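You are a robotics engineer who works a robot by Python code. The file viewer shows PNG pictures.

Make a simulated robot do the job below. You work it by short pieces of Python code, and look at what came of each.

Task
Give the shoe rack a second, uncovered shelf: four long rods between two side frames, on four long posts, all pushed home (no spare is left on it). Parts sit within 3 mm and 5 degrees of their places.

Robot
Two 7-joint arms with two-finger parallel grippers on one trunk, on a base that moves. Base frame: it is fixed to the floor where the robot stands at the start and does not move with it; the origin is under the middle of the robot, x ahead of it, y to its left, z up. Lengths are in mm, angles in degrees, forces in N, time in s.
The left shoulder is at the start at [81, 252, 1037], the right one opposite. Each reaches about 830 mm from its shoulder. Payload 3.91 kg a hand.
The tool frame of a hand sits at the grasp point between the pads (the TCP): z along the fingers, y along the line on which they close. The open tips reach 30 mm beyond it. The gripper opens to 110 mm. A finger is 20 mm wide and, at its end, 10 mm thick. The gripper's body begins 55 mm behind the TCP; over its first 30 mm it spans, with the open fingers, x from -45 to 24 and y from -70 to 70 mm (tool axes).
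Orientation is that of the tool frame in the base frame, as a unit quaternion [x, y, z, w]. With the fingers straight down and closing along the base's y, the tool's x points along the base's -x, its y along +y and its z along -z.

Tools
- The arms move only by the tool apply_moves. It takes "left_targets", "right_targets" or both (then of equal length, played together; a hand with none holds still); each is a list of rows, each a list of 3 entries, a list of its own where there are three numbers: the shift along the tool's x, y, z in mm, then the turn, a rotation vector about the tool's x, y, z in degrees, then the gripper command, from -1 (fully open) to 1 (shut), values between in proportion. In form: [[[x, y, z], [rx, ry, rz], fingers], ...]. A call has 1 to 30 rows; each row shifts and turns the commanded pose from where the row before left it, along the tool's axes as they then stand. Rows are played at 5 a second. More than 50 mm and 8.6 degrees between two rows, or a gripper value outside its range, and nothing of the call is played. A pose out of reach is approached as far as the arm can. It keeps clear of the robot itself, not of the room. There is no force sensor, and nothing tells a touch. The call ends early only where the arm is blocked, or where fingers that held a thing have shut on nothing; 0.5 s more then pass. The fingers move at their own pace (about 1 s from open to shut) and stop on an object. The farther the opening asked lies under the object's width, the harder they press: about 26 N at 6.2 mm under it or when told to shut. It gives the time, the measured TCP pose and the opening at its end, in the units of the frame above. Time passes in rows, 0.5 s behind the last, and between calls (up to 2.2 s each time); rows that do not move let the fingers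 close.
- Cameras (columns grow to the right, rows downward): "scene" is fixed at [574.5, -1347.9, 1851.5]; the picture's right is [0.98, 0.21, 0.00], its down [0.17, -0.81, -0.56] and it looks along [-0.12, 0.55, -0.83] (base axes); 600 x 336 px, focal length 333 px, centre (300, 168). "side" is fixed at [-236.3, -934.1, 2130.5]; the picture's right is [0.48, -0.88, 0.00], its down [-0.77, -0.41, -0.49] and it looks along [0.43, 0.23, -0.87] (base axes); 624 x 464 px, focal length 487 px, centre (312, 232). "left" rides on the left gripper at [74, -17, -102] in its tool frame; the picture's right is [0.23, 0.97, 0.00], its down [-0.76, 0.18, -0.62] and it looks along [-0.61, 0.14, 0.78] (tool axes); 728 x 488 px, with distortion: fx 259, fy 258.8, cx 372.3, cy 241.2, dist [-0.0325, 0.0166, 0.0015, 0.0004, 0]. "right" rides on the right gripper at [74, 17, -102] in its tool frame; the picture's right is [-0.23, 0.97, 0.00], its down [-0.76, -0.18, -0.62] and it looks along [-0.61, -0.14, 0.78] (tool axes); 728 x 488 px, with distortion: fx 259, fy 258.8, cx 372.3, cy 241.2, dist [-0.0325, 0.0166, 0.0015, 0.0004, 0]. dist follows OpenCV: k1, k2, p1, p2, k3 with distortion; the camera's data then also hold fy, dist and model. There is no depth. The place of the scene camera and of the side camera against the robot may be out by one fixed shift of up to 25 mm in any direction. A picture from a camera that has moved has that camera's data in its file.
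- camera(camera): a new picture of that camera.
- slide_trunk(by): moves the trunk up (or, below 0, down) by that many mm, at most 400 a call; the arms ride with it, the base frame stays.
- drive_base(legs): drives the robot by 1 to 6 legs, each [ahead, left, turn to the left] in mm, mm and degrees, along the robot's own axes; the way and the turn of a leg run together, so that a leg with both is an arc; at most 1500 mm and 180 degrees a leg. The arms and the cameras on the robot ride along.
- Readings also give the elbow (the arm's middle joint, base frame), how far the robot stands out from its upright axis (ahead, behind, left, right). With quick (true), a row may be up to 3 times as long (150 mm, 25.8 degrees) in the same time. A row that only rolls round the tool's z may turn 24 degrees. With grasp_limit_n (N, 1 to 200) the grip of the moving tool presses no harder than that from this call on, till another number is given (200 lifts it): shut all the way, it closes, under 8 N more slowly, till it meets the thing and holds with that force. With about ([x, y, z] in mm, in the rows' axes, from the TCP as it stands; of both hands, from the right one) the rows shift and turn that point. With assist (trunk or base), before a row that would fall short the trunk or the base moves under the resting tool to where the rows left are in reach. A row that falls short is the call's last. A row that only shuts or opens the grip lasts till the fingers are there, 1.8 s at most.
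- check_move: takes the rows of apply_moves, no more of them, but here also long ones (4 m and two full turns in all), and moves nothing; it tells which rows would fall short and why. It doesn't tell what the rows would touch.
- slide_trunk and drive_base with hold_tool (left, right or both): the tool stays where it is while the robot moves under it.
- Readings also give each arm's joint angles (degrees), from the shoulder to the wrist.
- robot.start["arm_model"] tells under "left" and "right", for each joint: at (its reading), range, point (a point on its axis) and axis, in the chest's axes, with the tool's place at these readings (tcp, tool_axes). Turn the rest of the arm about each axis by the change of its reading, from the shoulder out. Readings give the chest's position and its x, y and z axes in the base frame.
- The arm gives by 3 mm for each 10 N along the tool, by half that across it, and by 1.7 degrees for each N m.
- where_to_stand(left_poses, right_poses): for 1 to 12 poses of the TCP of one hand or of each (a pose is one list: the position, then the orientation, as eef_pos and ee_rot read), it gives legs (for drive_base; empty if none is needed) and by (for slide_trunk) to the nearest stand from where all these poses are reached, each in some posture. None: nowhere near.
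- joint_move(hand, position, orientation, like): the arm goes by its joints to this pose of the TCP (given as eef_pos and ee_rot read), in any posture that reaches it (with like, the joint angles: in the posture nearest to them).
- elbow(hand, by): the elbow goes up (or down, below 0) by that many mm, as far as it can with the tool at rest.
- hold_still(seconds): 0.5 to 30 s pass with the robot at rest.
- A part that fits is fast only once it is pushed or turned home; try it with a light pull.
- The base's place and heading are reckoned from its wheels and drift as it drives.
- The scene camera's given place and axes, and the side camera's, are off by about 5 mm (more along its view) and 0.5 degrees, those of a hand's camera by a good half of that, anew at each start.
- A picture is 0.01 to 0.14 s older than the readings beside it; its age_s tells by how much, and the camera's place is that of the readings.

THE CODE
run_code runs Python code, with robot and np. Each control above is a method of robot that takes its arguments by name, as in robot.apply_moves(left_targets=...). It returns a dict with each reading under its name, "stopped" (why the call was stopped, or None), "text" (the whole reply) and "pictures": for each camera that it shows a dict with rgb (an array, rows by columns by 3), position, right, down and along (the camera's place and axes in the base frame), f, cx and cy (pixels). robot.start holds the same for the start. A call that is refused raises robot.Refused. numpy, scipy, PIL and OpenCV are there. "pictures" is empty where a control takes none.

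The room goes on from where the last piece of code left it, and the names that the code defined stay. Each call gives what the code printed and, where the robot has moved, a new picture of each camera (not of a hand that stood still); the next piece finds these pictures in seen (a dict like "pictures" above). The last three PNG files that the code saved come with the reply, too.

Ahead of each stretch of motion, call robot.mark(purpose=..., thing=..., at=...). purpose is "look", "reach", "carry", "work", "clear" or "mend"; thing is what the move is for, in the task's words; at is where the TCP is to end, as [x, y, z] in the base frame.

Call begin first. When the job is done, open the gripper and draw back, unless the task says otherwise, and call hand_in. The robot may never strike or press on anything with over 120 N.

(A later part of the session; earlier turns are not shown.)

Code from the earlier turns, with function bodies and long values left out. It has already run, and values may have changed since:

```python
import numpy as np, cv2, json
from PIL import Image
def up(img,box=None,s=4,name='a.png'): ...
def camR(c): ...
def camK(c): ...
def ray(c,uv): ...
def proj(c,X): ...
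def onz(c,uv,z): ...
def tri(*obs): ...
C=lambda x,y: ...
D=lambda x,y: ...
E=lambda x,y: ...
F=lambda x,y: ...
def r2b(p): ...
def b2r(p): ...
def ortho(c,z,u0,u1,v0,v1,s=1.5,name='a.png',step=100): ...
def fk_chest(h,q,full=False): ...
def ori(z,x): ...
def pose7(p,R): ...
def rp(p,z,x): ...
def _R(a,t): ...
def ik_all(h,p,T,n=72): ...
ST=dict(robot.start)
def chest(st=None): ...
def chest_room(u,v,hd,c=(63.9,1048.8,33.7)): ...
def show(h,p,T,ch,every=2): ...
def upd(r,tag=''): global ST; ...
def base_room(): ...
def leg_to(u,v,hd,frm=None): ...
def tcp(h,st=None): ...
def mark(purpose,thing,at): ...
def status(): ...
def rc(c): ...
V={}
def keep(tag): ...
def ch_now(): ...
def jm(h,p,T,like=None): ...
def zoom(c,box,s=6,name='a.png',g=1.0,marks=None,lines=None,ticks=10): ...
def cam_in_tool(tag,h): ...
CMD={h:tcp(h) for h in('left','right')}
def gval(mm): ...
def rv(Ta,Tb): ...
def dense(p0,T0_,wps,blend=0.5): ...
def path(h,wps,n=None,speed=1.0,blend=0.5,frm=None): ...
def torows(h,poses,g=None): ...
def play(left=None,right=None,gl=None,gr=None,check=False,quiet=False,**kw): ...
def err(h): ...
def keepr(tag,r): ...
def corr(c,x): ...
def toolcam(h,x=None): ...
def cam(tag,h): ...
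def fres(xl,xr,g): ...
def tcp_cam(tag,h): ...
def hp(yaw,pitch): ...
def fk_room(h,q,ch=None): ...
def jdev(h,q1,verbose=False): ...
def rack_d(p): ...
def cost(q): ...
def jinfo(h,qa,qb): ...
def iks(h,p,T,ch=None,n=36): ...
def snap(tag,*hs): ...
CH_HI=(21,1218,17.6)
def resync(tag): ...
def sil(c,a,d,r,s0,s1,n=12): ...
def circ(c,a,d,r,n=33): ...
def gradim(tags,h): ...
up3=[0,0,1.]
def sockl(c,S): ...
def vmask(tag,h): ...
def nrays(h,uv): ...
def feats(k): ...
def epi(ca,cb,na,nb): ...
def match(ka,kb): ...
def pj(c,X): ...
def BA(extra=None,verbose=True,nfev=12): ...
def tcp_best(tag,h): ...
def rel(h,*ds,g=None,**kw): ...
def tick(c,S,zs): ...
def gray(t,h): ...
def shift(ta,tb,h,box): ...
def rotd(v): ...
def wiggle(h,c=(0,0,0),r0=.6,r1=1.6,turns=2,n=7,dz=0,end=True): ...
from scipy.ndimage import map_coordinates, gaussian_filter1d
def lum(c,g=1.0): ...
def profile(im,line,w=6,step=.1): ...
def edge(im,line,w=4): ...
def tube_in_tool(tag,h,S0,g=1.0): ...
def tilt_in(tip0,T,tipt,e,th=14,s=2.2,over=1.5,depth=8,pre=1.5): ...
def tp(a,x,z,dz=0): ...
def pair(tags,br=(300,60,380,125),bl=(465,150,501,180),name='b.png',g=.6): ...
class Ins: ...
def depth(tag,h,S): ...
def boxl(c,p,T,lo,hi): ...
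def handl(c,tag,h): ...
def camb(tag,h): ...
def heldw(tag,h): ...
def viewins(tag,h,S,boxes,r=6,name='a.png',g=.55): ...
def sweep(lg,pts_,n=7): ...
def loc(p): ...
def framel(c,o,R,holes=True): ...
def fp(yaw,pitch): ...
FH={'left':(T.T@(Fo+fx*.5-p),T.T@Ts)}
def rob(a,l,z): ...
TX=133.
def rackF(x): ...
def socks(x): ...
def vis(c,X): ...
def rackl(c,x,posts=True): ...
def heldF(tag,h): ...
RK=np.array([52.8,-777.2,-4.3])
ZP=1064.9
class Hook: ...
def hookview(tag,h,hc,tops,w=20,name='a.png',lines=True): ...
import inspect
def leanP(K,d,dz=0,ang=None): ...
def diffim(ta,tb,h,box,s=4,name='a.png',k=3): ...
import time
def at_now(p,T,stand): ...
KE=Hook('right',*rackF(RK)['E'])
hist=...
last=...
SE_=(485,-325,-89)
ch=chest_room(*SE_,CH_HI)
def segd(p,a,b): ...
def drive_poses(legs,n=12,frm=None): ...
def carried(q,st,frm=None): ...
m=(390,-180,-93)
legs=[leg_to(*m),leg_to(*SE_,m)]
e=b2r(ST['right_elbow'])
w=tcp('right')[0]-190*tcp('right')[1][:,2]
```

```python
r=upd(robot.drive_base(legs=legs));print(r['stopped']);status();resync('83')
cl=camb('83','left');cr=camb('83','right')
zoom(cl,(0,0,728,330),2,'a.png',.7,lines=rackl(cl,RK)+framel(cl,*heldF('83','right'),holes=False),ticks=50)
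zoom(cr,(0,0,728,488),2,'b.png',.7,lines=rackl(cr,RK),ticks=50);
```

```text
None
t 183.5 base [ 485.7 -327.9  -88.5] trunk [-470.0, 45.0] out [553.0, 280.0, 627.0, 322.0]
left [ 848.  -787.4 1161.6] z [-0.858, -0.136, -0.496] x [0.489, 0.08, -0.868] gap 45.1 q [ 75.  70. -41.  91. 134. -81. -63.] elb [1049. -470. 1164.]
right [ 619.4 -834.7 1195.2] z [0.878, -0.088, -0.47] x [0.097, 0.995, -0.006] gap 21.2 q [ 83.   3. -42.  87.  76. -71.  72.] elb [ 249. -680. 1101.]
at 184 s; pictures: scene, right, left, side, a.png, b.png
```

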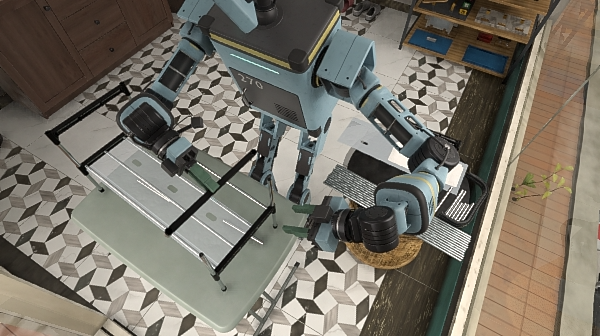

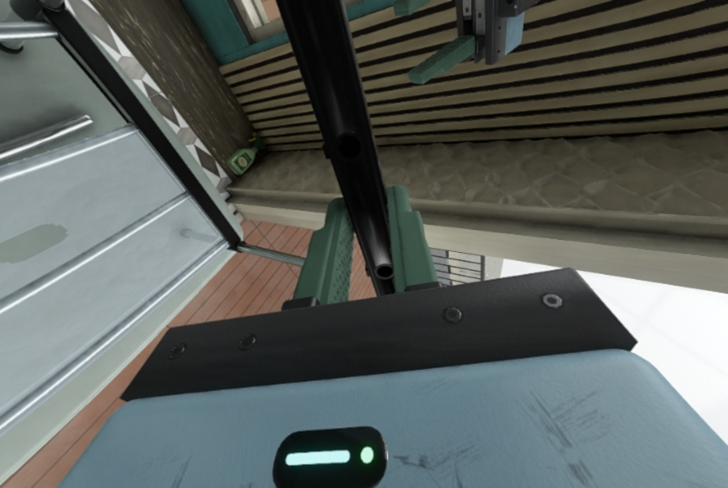

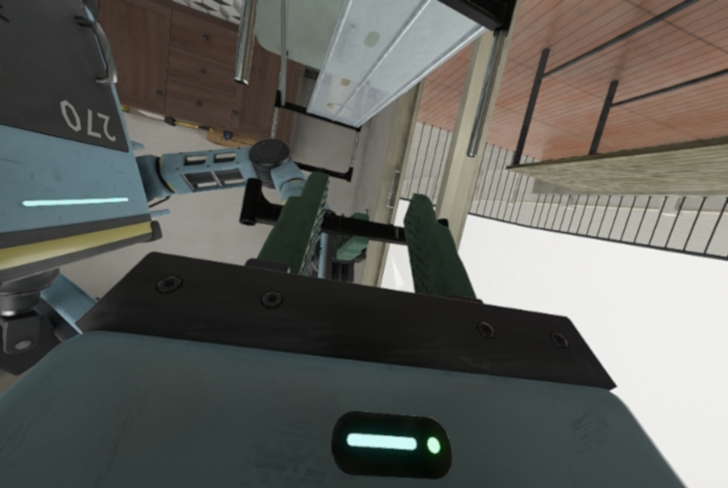

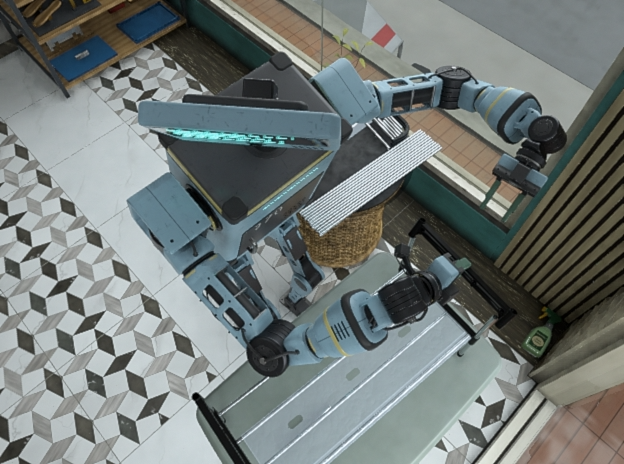

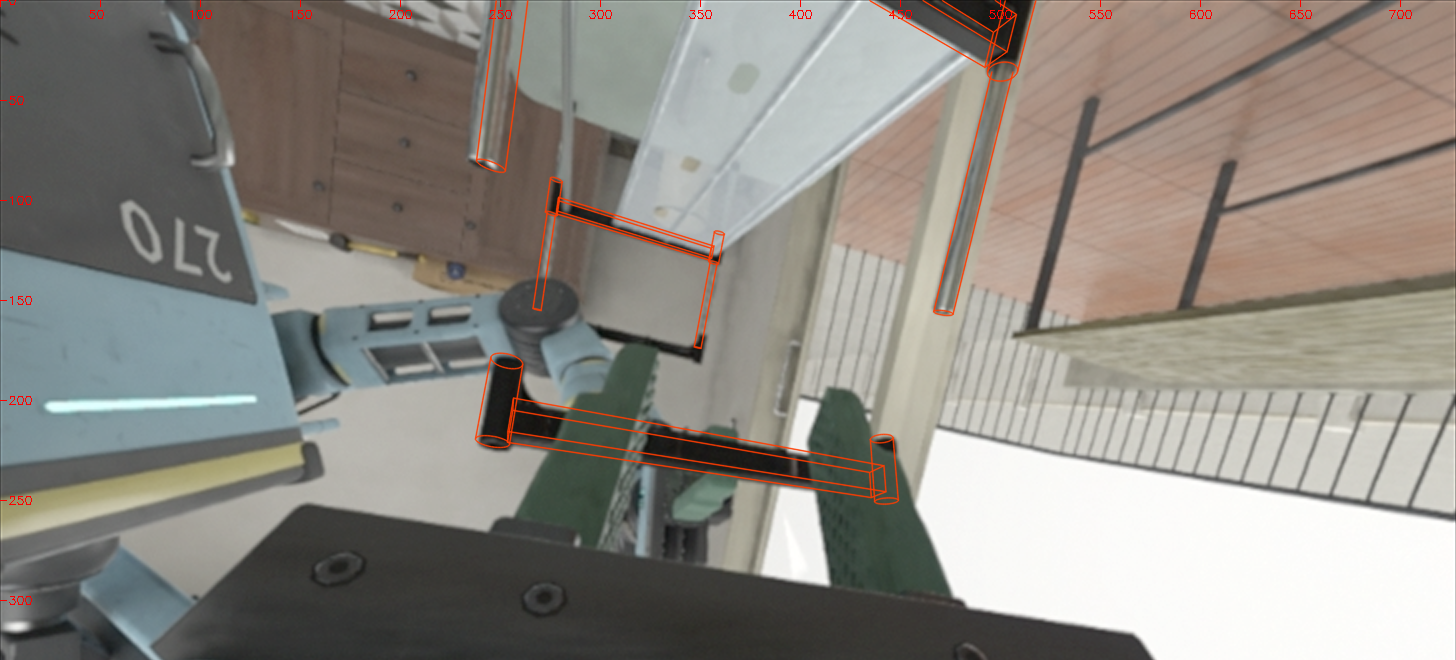

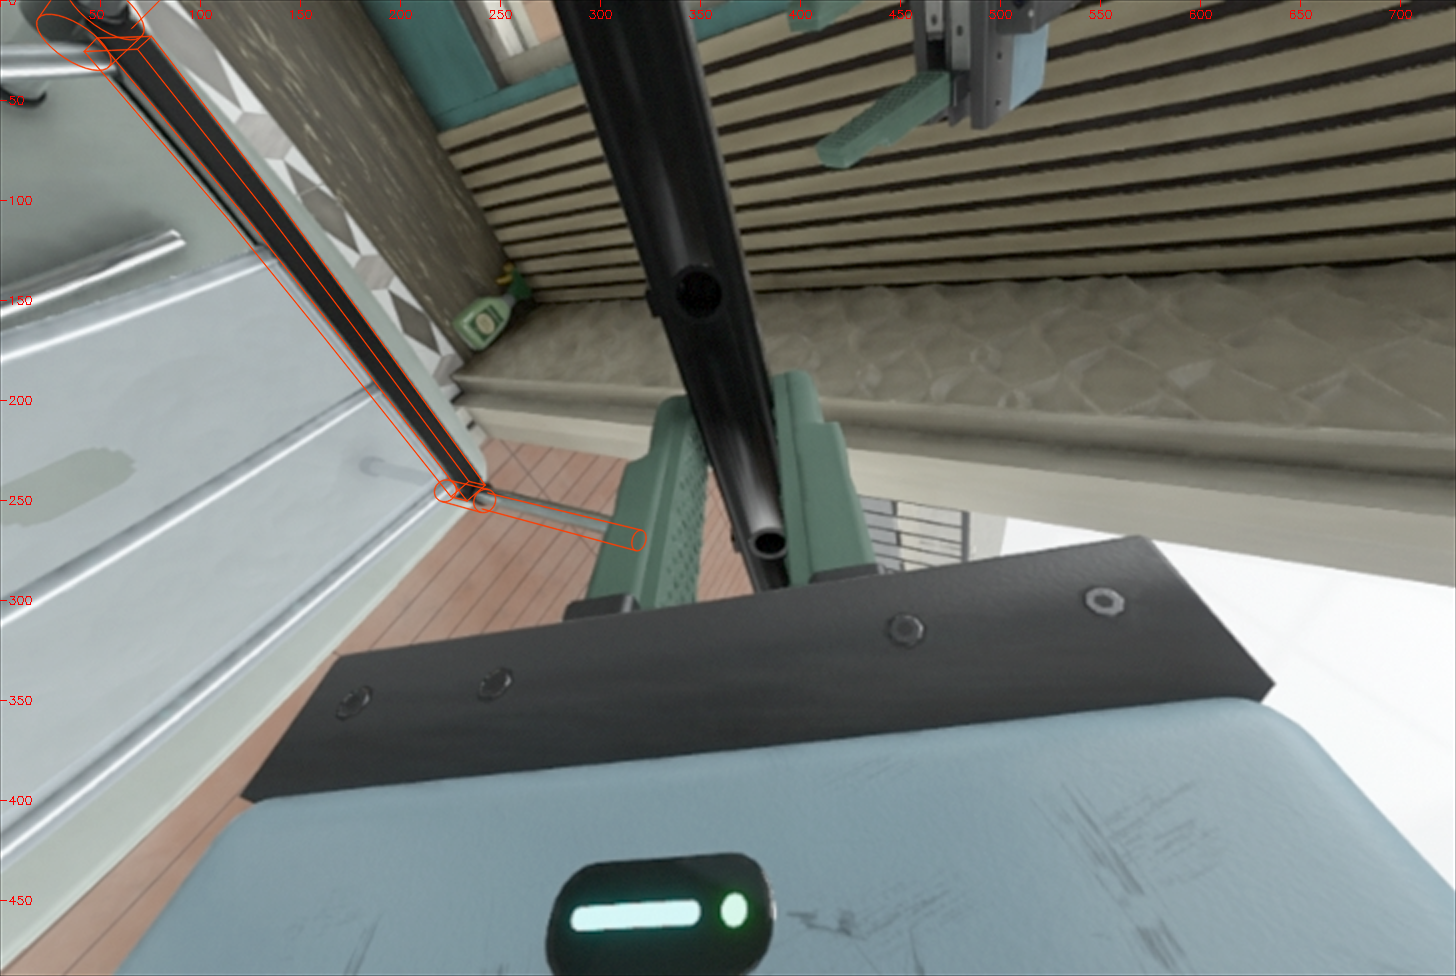

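```python
from scipy.optimize import minimize,least_squares
from scipy.ndimage import gaussian_filter
FS=dict(Yt=9.5,Yb=-10.5,Zf=-5.5,Zb=8.0,r=8.1,y0=-36,y1=14)
def cyl_edges(c,a,d,r,s0,s1,n=8,side=None):
    w=c['position']-a;w=w-d*(w@d);D_=np.linalg.norm(w);w=w/D_;t=np.cross(d,w);ca=r/D_;sa=np.sqrt(1-ca*ca);X=[];N=[];Tn=[]
    for s in(1,-1):
        nn=ca*w+s*sa*t
        if side is not None and nn@side<0: continue
        for q in np.linspace(s0,s1,n): X.append(a+q*d+r*nn);N.append(nn);Tn.append(d)
    return X,N,Tn
def frame_edges(c,o,R,fs=None):
    f=fs or FS;X=[];N=[];Tn=[]
    def add(z): X.extend(z[0]);N.extend(z[1]);Tn.extend(z[2])
    cc=R.T@(c['position']-o)
    for s in(1,-1):
        a=o+R[:,0]*s*TX
        add(cyl_edges(c,a,R[:,1],f['r'],f['y0']+2,-24,5));add(cyl_edges(c,a,R[:,1],f['r'],-20,f['y1']-2,10,side=R[:,0]*s))
        w=cc-[s*TX,0,0];w[1]=0;w=R@w/np.linalg.norm(w);t=np.cross(R[:,1],w)
        for y,sg in((f['y0'],-1),(f['y1'],1)):
            k=-1 if (cc[1]-y)*sg>0 else 1
            for ph in(-.7,-.35,0,.35,.7):
                e=k*np.cos(ph)*w+np.sin(ph)*t;X.append(a+R[:,1]*y+f['r']*e);N.append(R[:,1]*sg);Tn.append(np.cross(R[:,1],e))
    cor=[(f['Yt'],f['Zf']),(f['Yt'],f['Zb']),(f['Yb'],f['Zf']),(f['Yb'],f['Zb'])]+[(7*np.sin(p),-1.5-7*np.cos(p)) for p in np.linspace(-1,1,9)]
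    cor=np.array(cor);v=cor-cc[1:];m=-cc[1:]/np.linalg.norm(cc[1:]);pp=np.array([-m[1],m[0]]);ang=(v@pp)/(v@m)
    for i,sg in((ang.argmax(),1),(ang.argmin(),-1)):
        for x in np.r_[np.linspace(-105,-50,8),np.linspace(-28,28,8),np.linspace(50,105,8)]:
            X.append(o+R@[x,*cor[i]]);N.append(R@[0,*(sg*pp)]);Tn.append(R[:,0])
    return np.array(X),np.array(N),np.array(Tn)
def px_edges(c,X,N,Tn):
    p=proj(c,X);t=proj(c,X+Tn*.5)-p;t/=np.linalg.norm(t,axis=1)[:,None]+1e-9;n=np.stack([t[:,1],-t[:,0]],1);n*=np.sign(((proj(c,X+N*.5)-p)*n).sum(1))[:,None]
    ok=((X-c['position'])@c['along']>30)&(p[:,0]>3)&(p[:,0]<c['rgb'].shape[1]-3)&(p[:,1]>3)&(p[:,1]<c['rgb'].shape[0]-3)
    return p,n,ok
def samp(im,p): return map_coordinates(im,[p[...,1]-.5,p[...,0]-.5],order=1,mode='nearest')
def handmask(h,gap):
    c=toolcam(h);m=np.zeros((488,728),np.uint8)
    body={'left':[(0,380),(72,322),(146,248),(574,313),(620,385),(665,488),(0,488)],'right':[(728,405),(642,338),(574,263),(166,324),(116,397),(76,488),(728,488)]}[h]
    cv2.fillPoly(m,[np.array(body,np.int32)],1)
    for s in(1,-1):
        q=np.array([[x,s*(gap/2+y),z] for x in(-11,11) for y,z in((-1,31),(12,31),(-1,-55),(20,-55),(19,5))]);cv2.fillConvexPoly(m,cv2.convexHull(proj(c,q).astype(np.int32)),1)
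    return cv2.dilate(m,np.ones((5,5),np.uint8))>0
def prep(tag,h,sig=.6):
    c=camb(tag,h);c['im']=gaussian_filter(lum(c,1.0),sig);c['mask']=handmask(h,V[tag]['st'][h+'_finger_gap']).astype(float);return c
def escore(c,E,d=1.0):
    p,n,ok=px_edges(c,*E);a=samp(c['im'],p+d*n);b=samp(c['im'],p-d*n);ok=ok&(samp(c['mask'],p)<.5)
    return (np.clip(a-b,-.05,1)*(samp(c['im'],p-2*n)<.25)*ok).sum()
def fit_rack(cs,x0,rng=8,show_=True):
    def sc(x,d=1.0):
        F_=rackF(x[:3]);return sum(escore(c,frame_edges(c,F_[e][0]+[0,0,x[3]],F_[e][1]),d) for c in cs for e in'WE')
    F0=rackF(x0);E0=[(c,frame_edges(c,*F0[e])) for c in cs for e in'WE'];best=[]
    mid=(F0['W'][0]+F0['E'][0])/2
    for dy in np.arange(-1.5,1.51,.25)*(rng/12):
        Rz=_R(2,np.radians(dy));E1=[(c,((E[0]-mid)@Rz.T+mid,E[1],E[2])) for c,E in E0]
        for du in np.arange(-rng,rng+.1,2):
            for dv in np.arange(-rng,rng+.1,2):
                o=Rz@(F0['W'][0]-mid)+mid
                best.append((sum(escore(c,(E[0]+[du,dv,0],E[1],E[2]),1.6) for c,E in E1),[o[0]+du,o[1]+dv,x0[2]+dy,0]))
    x=np.array(max(best)[1]);r=minimize(lambda x:-sc(x)+.05*x[3]**2,x,method='Nelder-Mead',options=dict(initial_simplex=np.vstack([x,x+np.diag([1,1,.15,.7])]),xatol=.02,fatol=.002))
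    if show_: print('rack',np.round(r.x,2).tolist(),'score',round(-r.fun,1),'was',round(sc(np.r_[x0,0]),1))
    return r.x
t0=time.time()
fit_rack([prep('81','left'),prep('81','right')],RK,4)
x=fit_rack([prep('83','left'),prep('83','right')],RK,8);fit_rack([prep('83','left')],RK,8);fit_rack([prep('83','right')],RK,8);print(time.time()-t0)
```

```text
rack [53.75, -776.71, -4.03, 0.29] score 47.3 was 41.0
rack [52.5, -782.19, -3.5, 1.48] score 26.7 was 19.9
rack [50.81, -781.01, -3.88, 0.13] score 16.5 was 13.2
rack [52.84, -780.11, -3.55, 0.67] score 11.7 was 6.7
4.396894216537476
at 184 s; pictures: none, as the robot has not moved
```

```python
RK=np.array([52,-781.5,-3.7]);SK=socks(RK);KE=Hook('right',*rackF(RK)['E'])
R_=path('right',[KE(28,-10,25),KE(28,-10,5)],speed=.6);L_=path('left',[(np.array([872,-800,1090.]),hp(185,30))],n=len(R_))
play(left=L_,right=R_,gl=gval(30))
snap('84');cl=camb('84','left')
zoom(cl,(150,0,600,260),3,'b.png',.7,lines=rackl(cl,RK)+framel(cl,*heldF('84','right'),holes=False),ticks=50)
hookview('84','right','left',[SK['NE'],SK['SE']]);
fit_rack([prep('84','left'),prep('84','right')],RK,4);fit_rack([prep('84','left')],RK,4);
```

```text
left t 185.0 at [ 871.4 -800.2 1088.1] err [-0.6 -0.2 -1.9] rot [0.27, 0.11, 0.13] gap 30.0 q [ 69.  66. -42.  82. 132. -85. -76.] elb [1041. -481. 1139.]
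right t 185.0 at [ 675.5 -822.9 1115. ] err [ 0.  -0.7 -2. ] rot [-0.01, -0.16, -0.25] gap 21.2 q [ 76.  -2. -48.  82.  71. -64.  66.] elb [ 281. -662. 1060.]
rack [52.84, -783.02, -3.43, 0.8] score 39.1 was 32.9
rack [54.87, -782.36, -3.43, 1.91] score 32.0 was 27.6
at 185 s; pictures: scene, right, left, side, b.png, a.png
```

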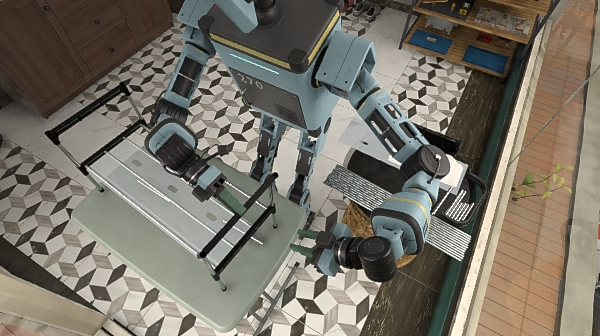

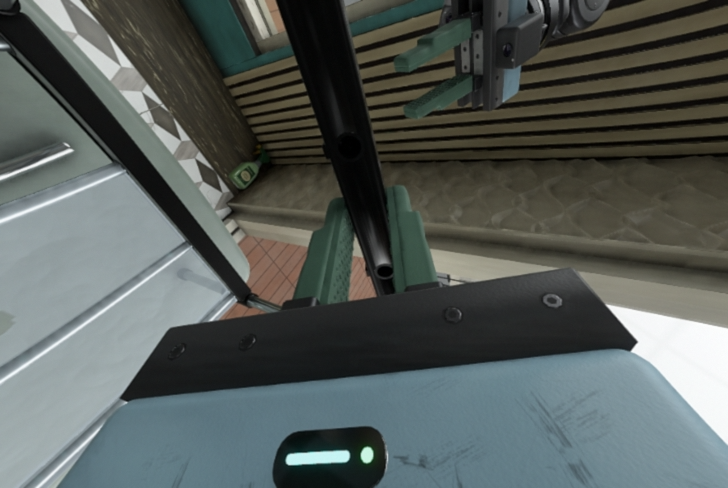

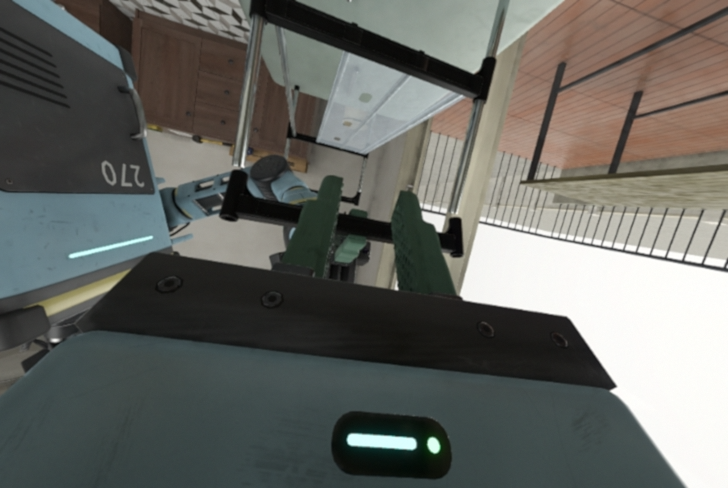

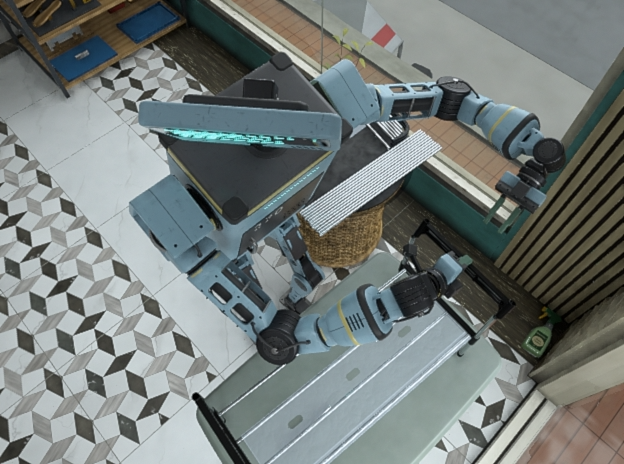

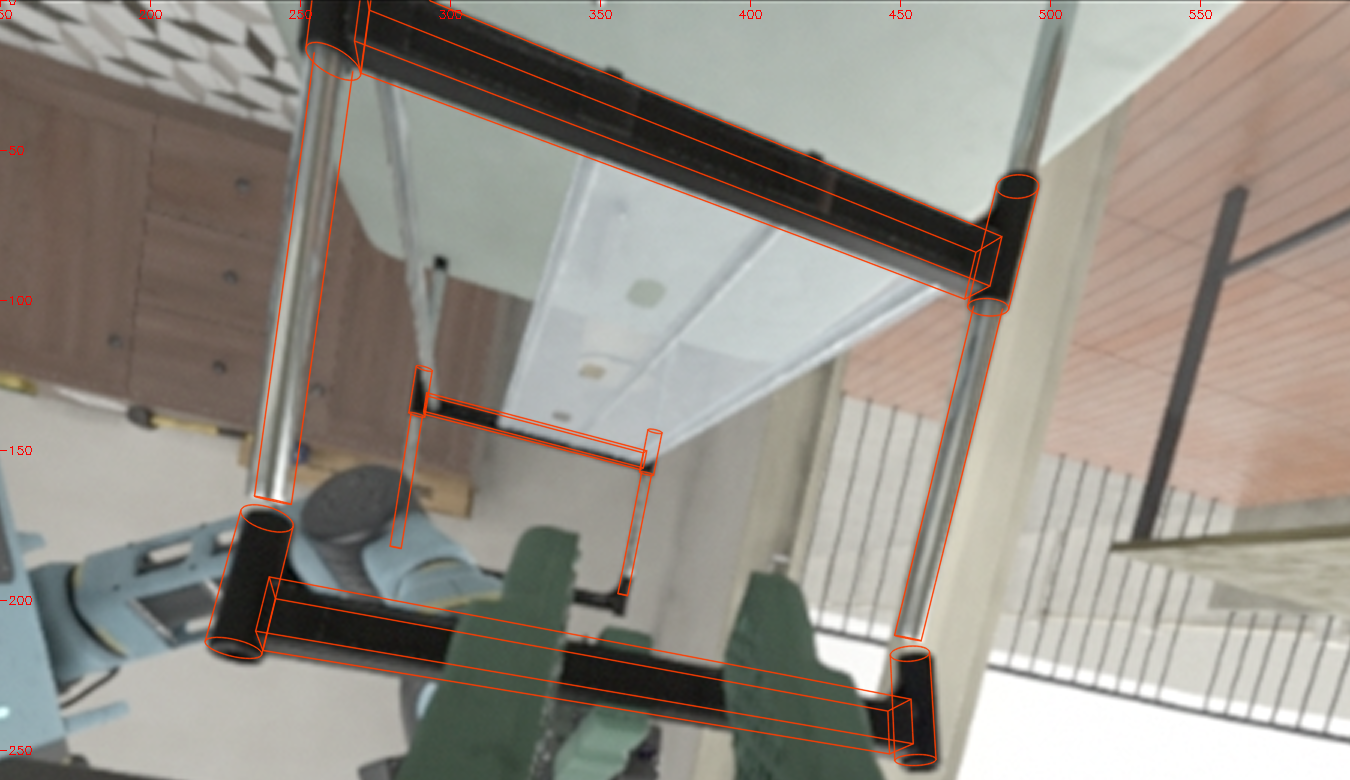

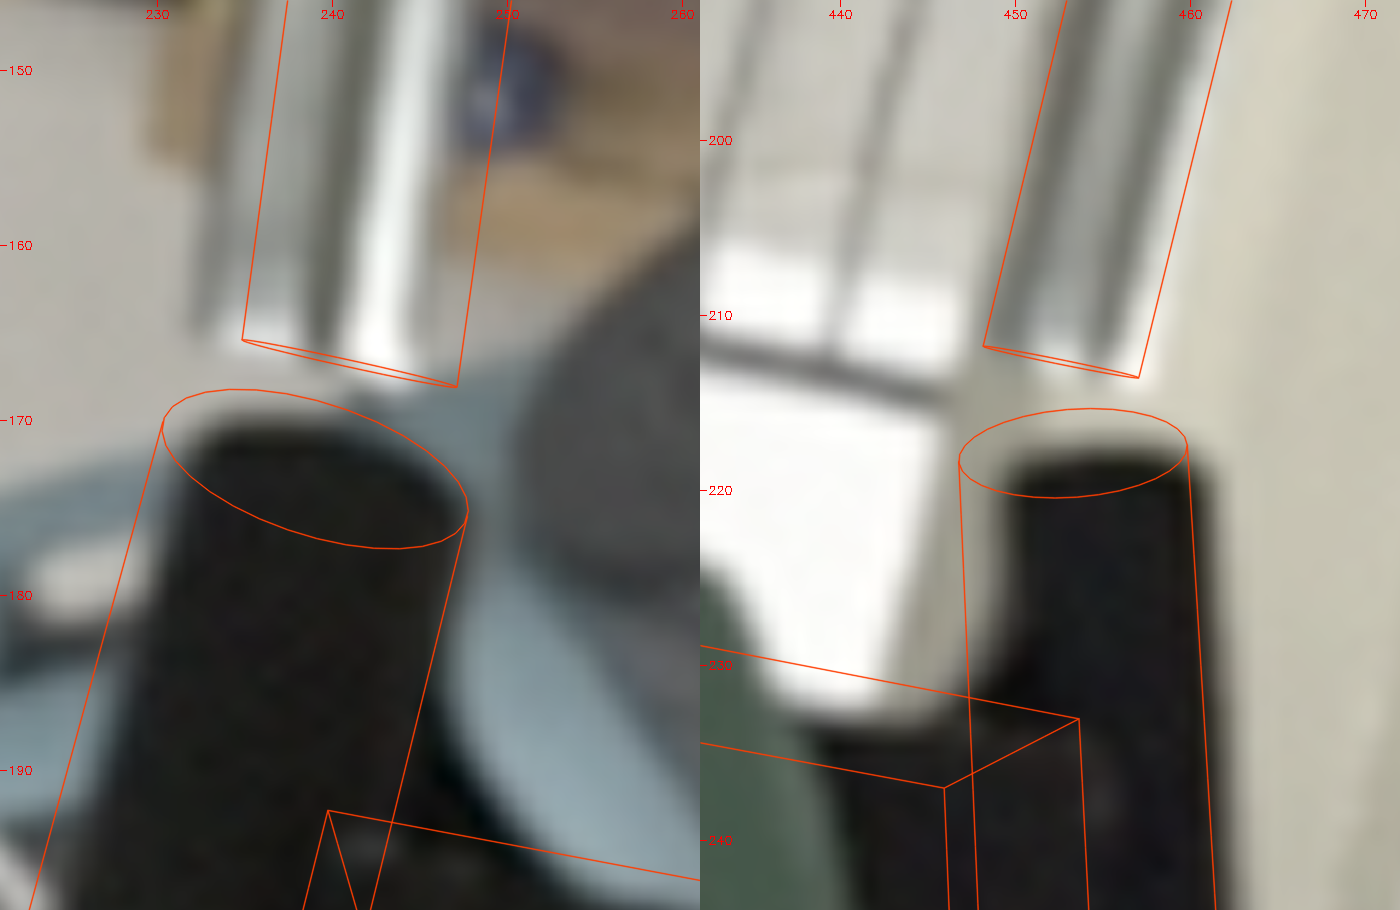

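```python
def fit_frame(cs,o,R,wt=(.01,.01,.01),wr=(.5,.5,.5),d=1.0,pre=True,fs=None):
    "returns shift (room) and turn (deg, frame axes)"
    def f(x,d): 
        Rn=R@rotd(x[3:]);return -sum(escore(c,frame_edges(c,o+x[:3],Rn,fs),d) for c in cs)+np.dot(wt,x[:3]**2)+np.dot(wr,x[3:]**2)
    x=np.zeros(6)
    for dd,st in(((2.,2.),(d,.7),(d,.4)) if pre else ((d,.7),(d,.4))):
        x=minimize(f,x,args=(dd,),method='Nelder-Mead',options=dict(initial_simplex=np.vstack([x,x+np.diag([st]*3+[st*.3]*3)]),xatol=.02,fatol=.002,maxfev=600)).x
    return o+x[:3],R@rotd(x[3:]),x,-f(x,d)
def edgeview(c,o,R,box,s=4,name='a.png',g=.6):
    p,n,ok=px_edges(c,*frame_edges(c,o,R));t=np.stack([n[:,1],-n[:,0]],1)
    return zoom(c,box,s,name,g,lines=[np.array([a-b*.8,a+b*.8]) for a,b in zip(p[ok],t[ok])],ticks=20)
c=prep('84','left');oE,RE=rackF(RK)['E'];oh,Rh=heldF('84','right')
A=fit_frame([c],oE,RE,wr=(3,.5,3));B=fit_frame([c],oh,Rh,wr=(3,1,3));print(np.round(A[2],2).tolist(),A[3],np.round(B[2],2).tolist(),B[3])
print('cmd frame',CMD['right'][0]+CMD['right'][1]@FH['right'][0],'read',oh,'seen',B[0],'lower',A[0])
Image.fromarray(np.vstack([edgeview(c,A[0],A[1],(200,0,510,120),4,None),edgeview(c,B[0],B[1],(200,150,510,270),4,None)])).save('a.png')
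c3=prep('73','right');RK0=np.array([52.8,-777.2,-4.3]);A3=fit_frame([c3],*rackF(RK0)['W'],wr=(3,.5,3));B3=fit_frame([c3],*heldF('73','left'),wr=(3,1,3));print(np.round(A3[2],2).tolist(),np.round(B3[2],2).tolist())
print('west: cmd frame',V['73']['cmd']['left'][0]+V['73']['cmd']['left'][1]@FH['left'][0],'seen',B3[0],'lower',A3[0],'rel',A3[1].T@(B3[0]-A3[0]),' east rel',A[1].T@(B[0]-A[0]))
```

```text
[2.7, 2.28, 1.44, -0.01, 0.39, 0.1] 22.690141636432593 [2.99, -1.64, 1.96, -0.0, -0.12, -0.02] 19.516641319840865
cmd frame [ 697.5 -823.2 1104.7] read [ 698.2 -823.5 1103.6] seen [ 701.2 -825.1 1105.6] lower [ 679.1 -819.6  905.9]
[1.31, 0.9, 0.99, 0.0, 0.19, -0.08] [0.32, 0.57, 0.37, 0.07, -0.09, -0.11]
west: cmd frame [  31.7 -775.6 1102.7] seen [  31.6 -774.8 1103. ] lower [  54.1 -776.3  905.5] rel [ -0.2 197.6  22.6]  east rel [ -3.9 199.6  22.4]
at 185 s; pictures: a.png
```

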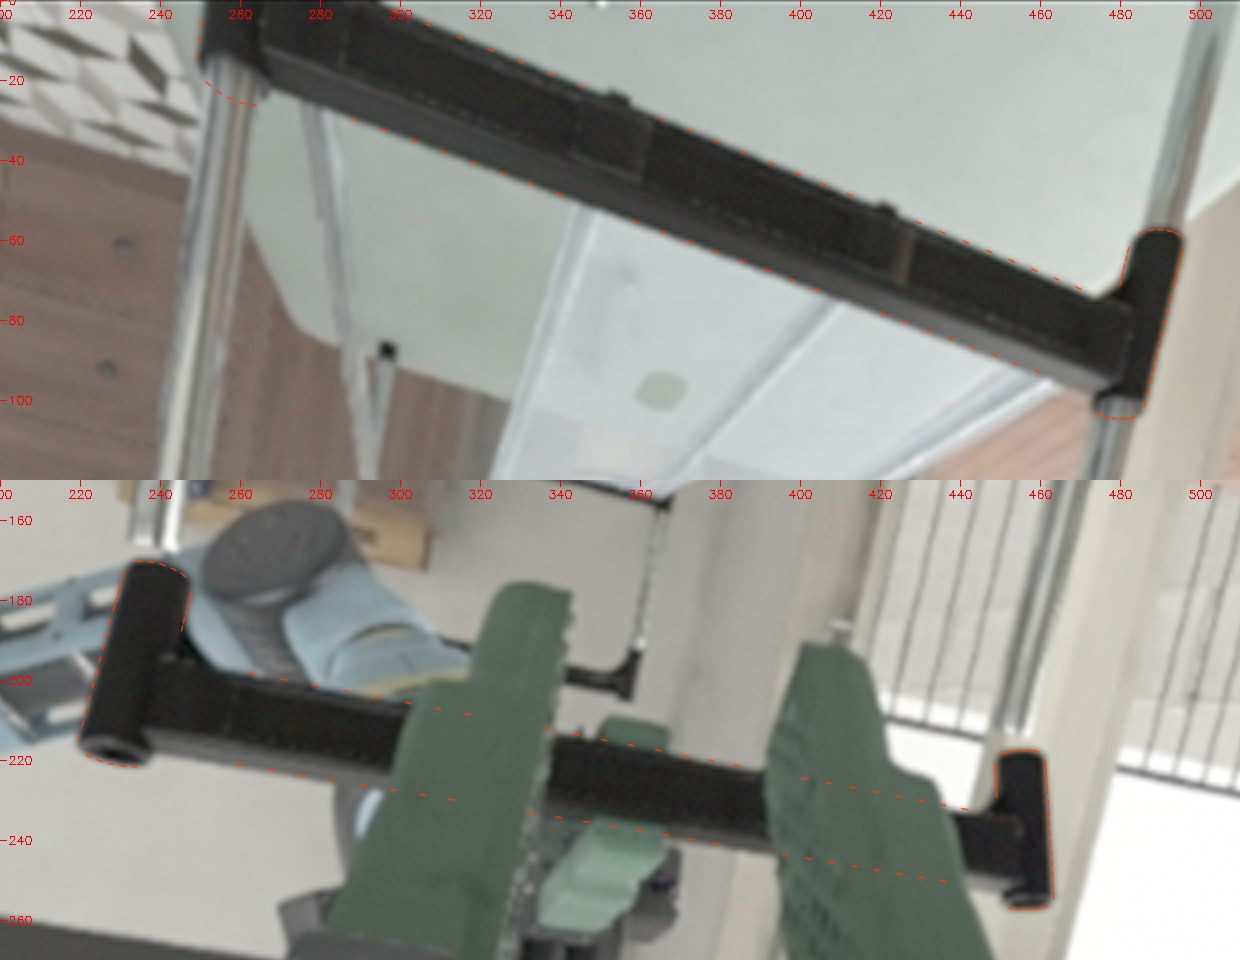

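```python
ims=[]
for s in(1,-1):
    S=A[0]+A[1][:,0]*s*TX;top=np.array([S[0],S[1],ZP+1.4]);u,v=pj(c,top)[0].astype(int)
    ls=sil(c,S,up3,6,14,top[2]-S[2])+[circ(c,top,up3,6)]+framel(c,B[0],B[1],holes=False)
    ims.append(zoom(c,(u-20,v-45,u+25,v+20),15,None,.8,lines=ls))
    ln=proj(c,np.array([top-[0,0,k] for k in np.linspace(3,14,10)]));sx,pr_,n=profile(lum(c),ln,10,.5)
    print('n',n,'px/mm north',(pj(c,top+A[1][:,0])[0]-pj(c,top)[0])@n,'px/mm out',(pj(c,top+A[1][:,2])[0]-pj(c,top)[0])@n,'half',[(l[-1]-pj(c,top)[0])@n for l in ls[:2]]);print([(float(a),int(b*255)) for a,b in zip(sx,pr_)])
Image.fromarray(np.hstack(ims)).save('a.png')
```

```text
n [-1.  -0.1] px/mm north 1.0319224351633633 px/mm out 0.23252159060552796 half [np.float64(6.405504420457647), np.float64(-6.278361911325876)]
[(-10.0, 113), (-9.5, 113), (-9.0, 113), (-8.5, 112), (-8.0, 112), (-7.5, 112), (-7.0, 115), (-6.5, 125), (-6.0, 145), (-5.5, 175), (-5.0, 206), (-4.5, 226), (-4.0, 233), (-3.5, 219), (-3.0, 189), (-2.5, 150), (-2.0, 112), (-1.5, 86), (-1.0, 72), (-0.5, 75), (0.0, 86), (0.5, 102), (1.0, 117), (1.5, 124), (2.0, 128), (2.5, 129), (3.0, 129), (3.5, 129), (4.0, 128), (4.5, 121), (5.0, 111), (5.5, 102), (6.0, 98), (6.5, 104), (7.0, 115), (7.5, 126), (8.0, 133), (8.5, 137), (9.0, 138), (9.5, 139), (10.0, 141)]
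n [-1.  -0.2] px/mm north 0.6461450531439136 px/mm out -0.40846593544540694 half [np.float64(4.561741974120262), np.float64(-4.600010288620637)]
[(-10.0, 177), (-9.5, 180), (-9.0, 182), (-8.5, 184), (-8.0, 185), (-7.5, 185), (-7.0, 185), (-6.5, 188), (-6.0, 194), (-5.5, 203), (-5.0, 210), (-4.5, 207), (-4.0, 190), (-3.5, 162), (-3.0, 130), (-2.5, 105), (-2.0, 95), (-1.5, 100), (-1.0, 111), (-0.5, 121), (0.0, 127), (0.5, 127), (1.0, 123), (1.5, 115), (2.0, 103), (2.5, 90), (3.0, 85), (3.5, 87), (4.0, 98), (4.5, 113), (5.0, 131), (5.5, 150), (6.0, 168), (6.5, 182), (7.0, 189), (7.5, 192), (8.0, 192), (8.5, 191), (9.0, 190), (9.5, 189), (10.0, 189)]
at 185 s; pictures: a.png
```

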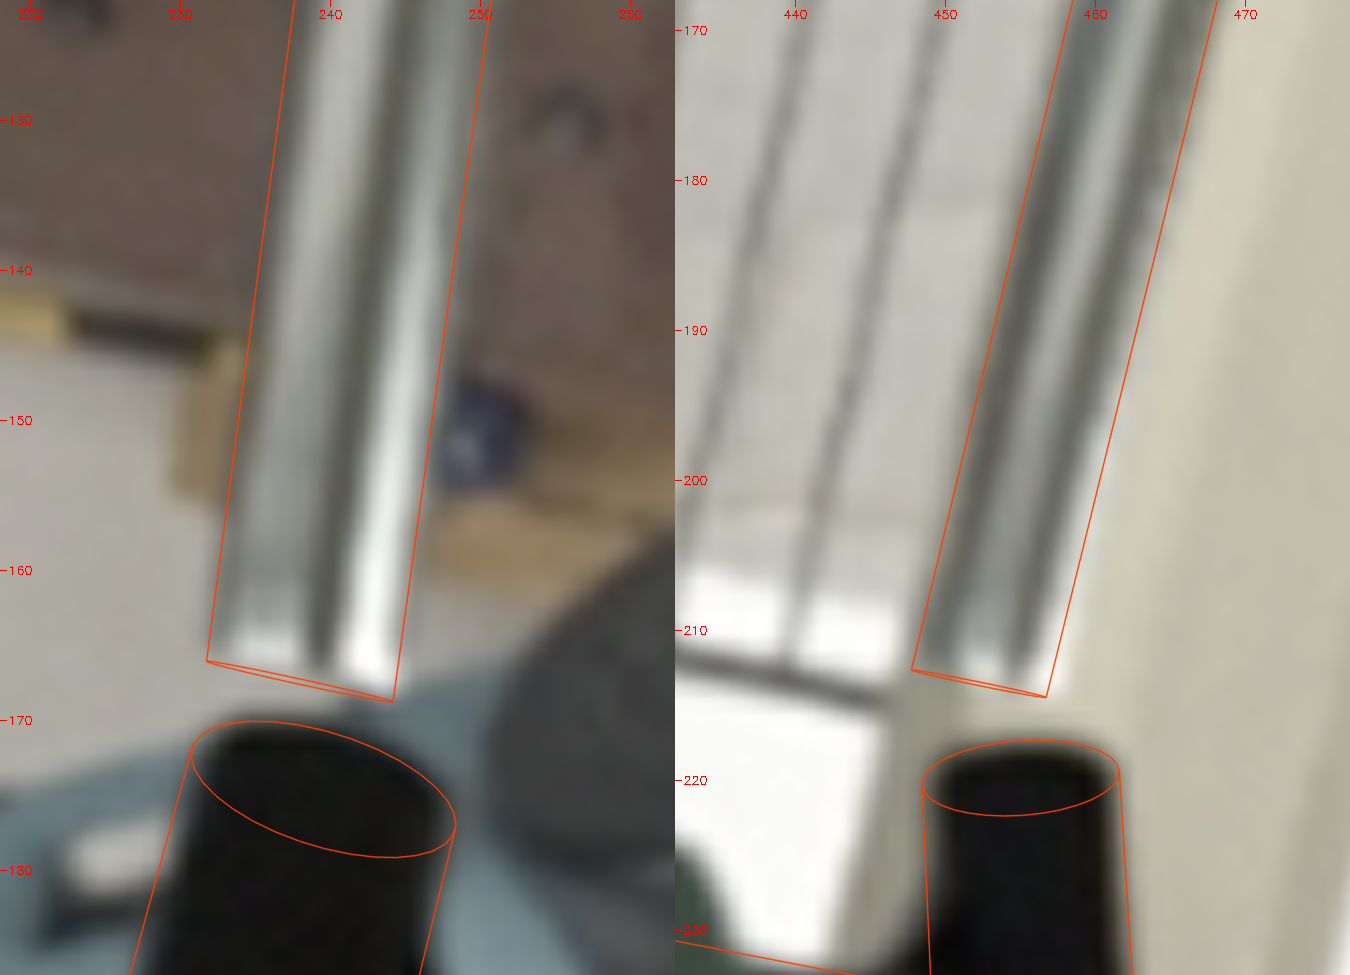

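```python
KE.off=3.8*rackF(RK)['ay']+[0,0,-.7];KE.dR=rotd([0,0,.3])
mark('work','second side frame onto the two east long posts',KE(0,-6.5,-25)[0])
play(right=[KE(28,-10,3),KE(28,-10,0),KE(28,-10,-2.8),KE(28,-6.5,-2.8),KE(28,-3,-2.8)])
snap('85');c=prep('85','left')
A=fit_frame([c],A[0],A[1],wr=(3,.5,3));oh,Rh=heldF('85','right');B=fit_frame([c],oh+[2,-1.5,1.5],Rh,wr=(3,1,3));print('east rel',A[1].T@(B[0]-A[0]),rv(A[1],B[1]))
c3=prep('74','right');A3=fit_frame([c3],A3[0],A3[1],wr=(3,.5,3));B3=fit_frame([c3],*heldF('74','left'),wr=(3,1,3));print('west rel',A3[1].T@(B3[0]-A3[0]),rv(A3[1],B3[1]))
hookview('85','right','left',[SK['NE'],SK['SE']],lines=False);diffim('84','85','left',(200,0,510,270),4,'b.png');
```

```text
right t 186.4 at [ 669.5 -819.6 1108. ] err [ 0.9 -1.6 -0.5] rot [-0.01, -0.19, -0.07] gap 21.2 q [ 75.  -1. -48.  84.  71. -64.  66.] elb [ 273. -658. 1054.]
east rel [ -0.9 191.   14.3] [27.8 -0.2 -0.1]
west rel [ -0.5 192.1  16.2] [27.8 -0.3 -0. ]
at 186 s; pictures: scene, right, side, a.png, b.png
```

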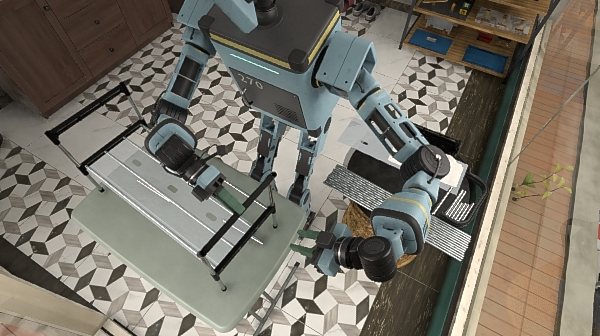

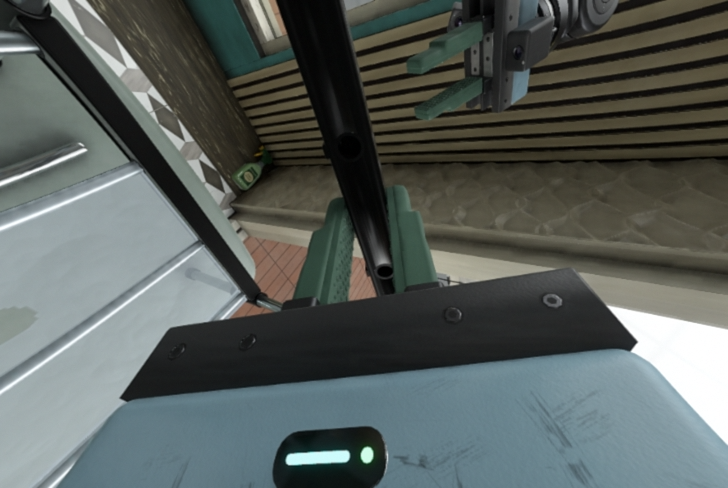

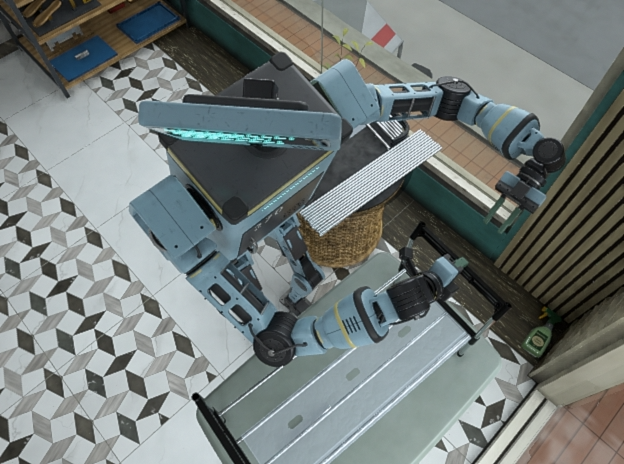

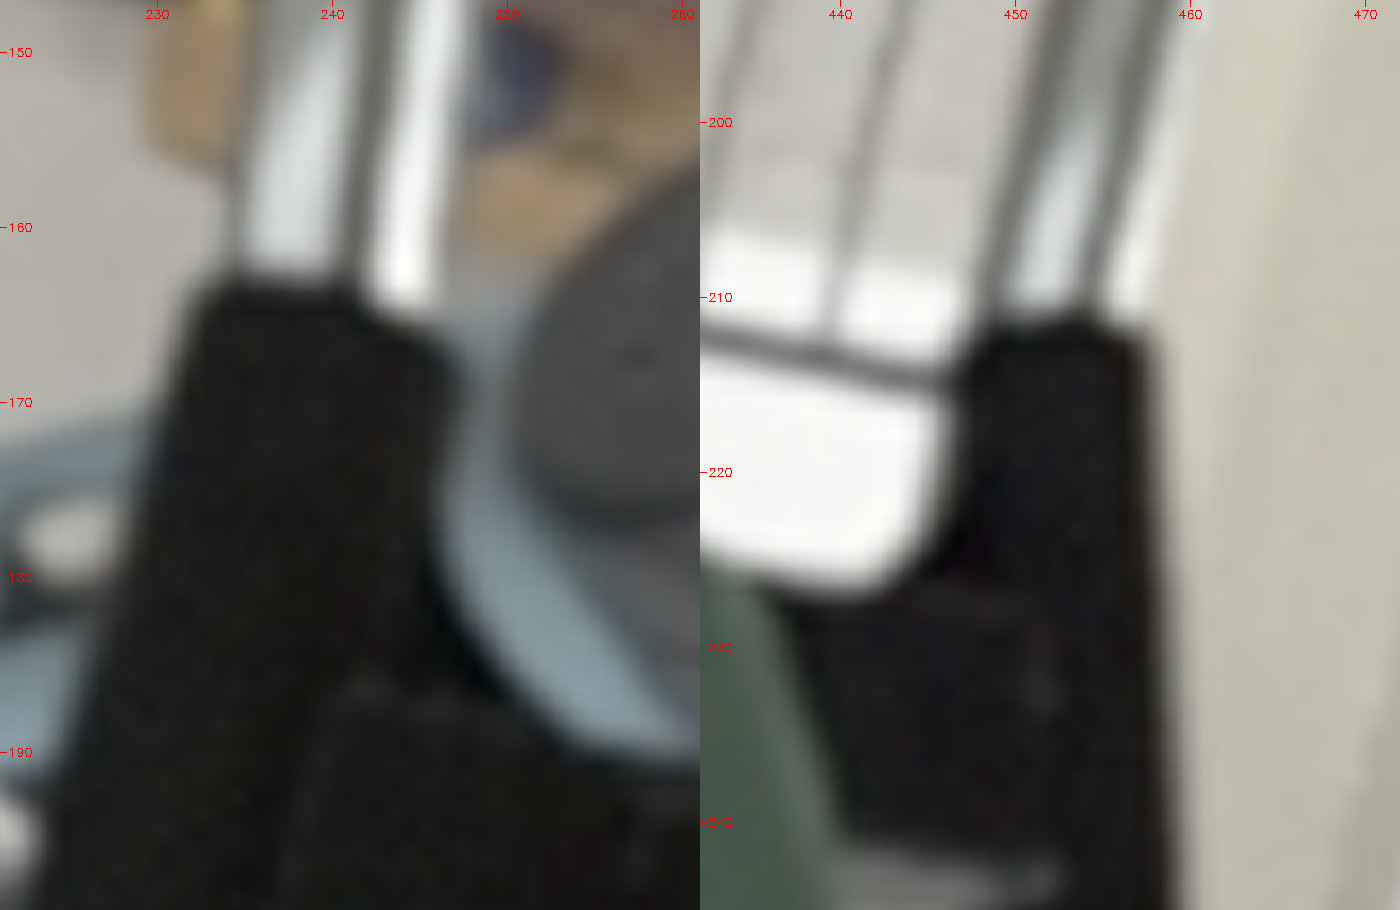

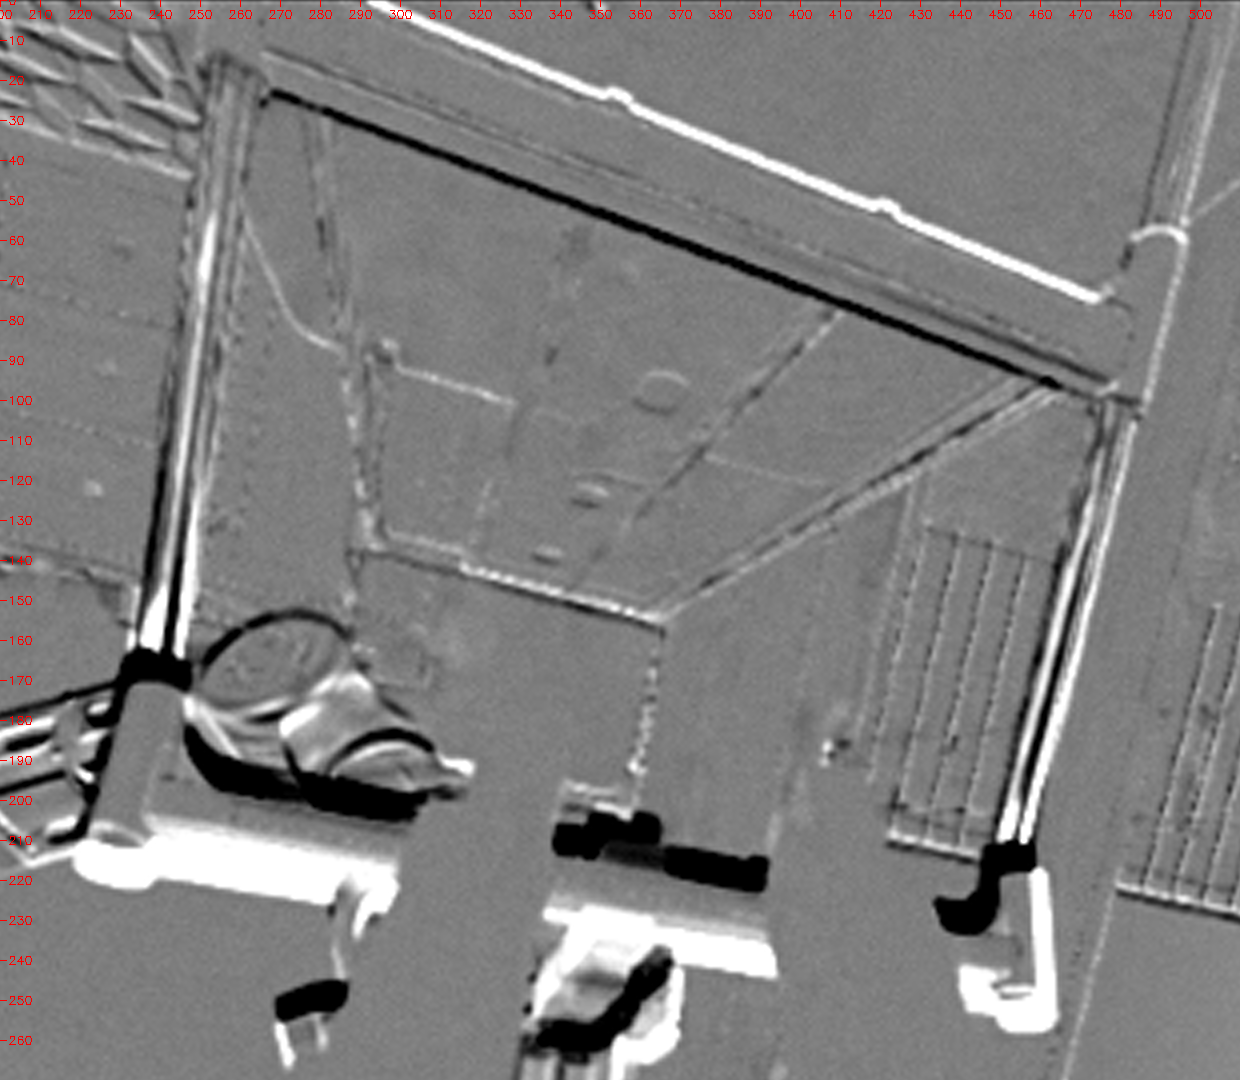

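```python
KE.off=KE.off+[0,0,.4]
play(right=[KE(24.5,-2.8,-2.8),KE(19,-2.8,-2.9),KE(13,-2.8,-3),KE(7,-2.8,-3.3),KE(2,-3,-3.9),KE(0,-4,-5.5),KE(0,-5.5,-8)])
snap('86');hookview('86','right','left',[SK['NE'],SK['SE']],lines=False);
```

```text
right t 188.0 at [ 649.8 -818.  1092.8] err [-0.6 -1.1 -0.2] rot [-0.1, -0.23, -0.16] gap 21.2 q [ 57.  -2. -37.  86.  88. -49.  38.] elb [ 270. -596.  972.]
at 188 s; pictures: scene, right, side, a.png
```

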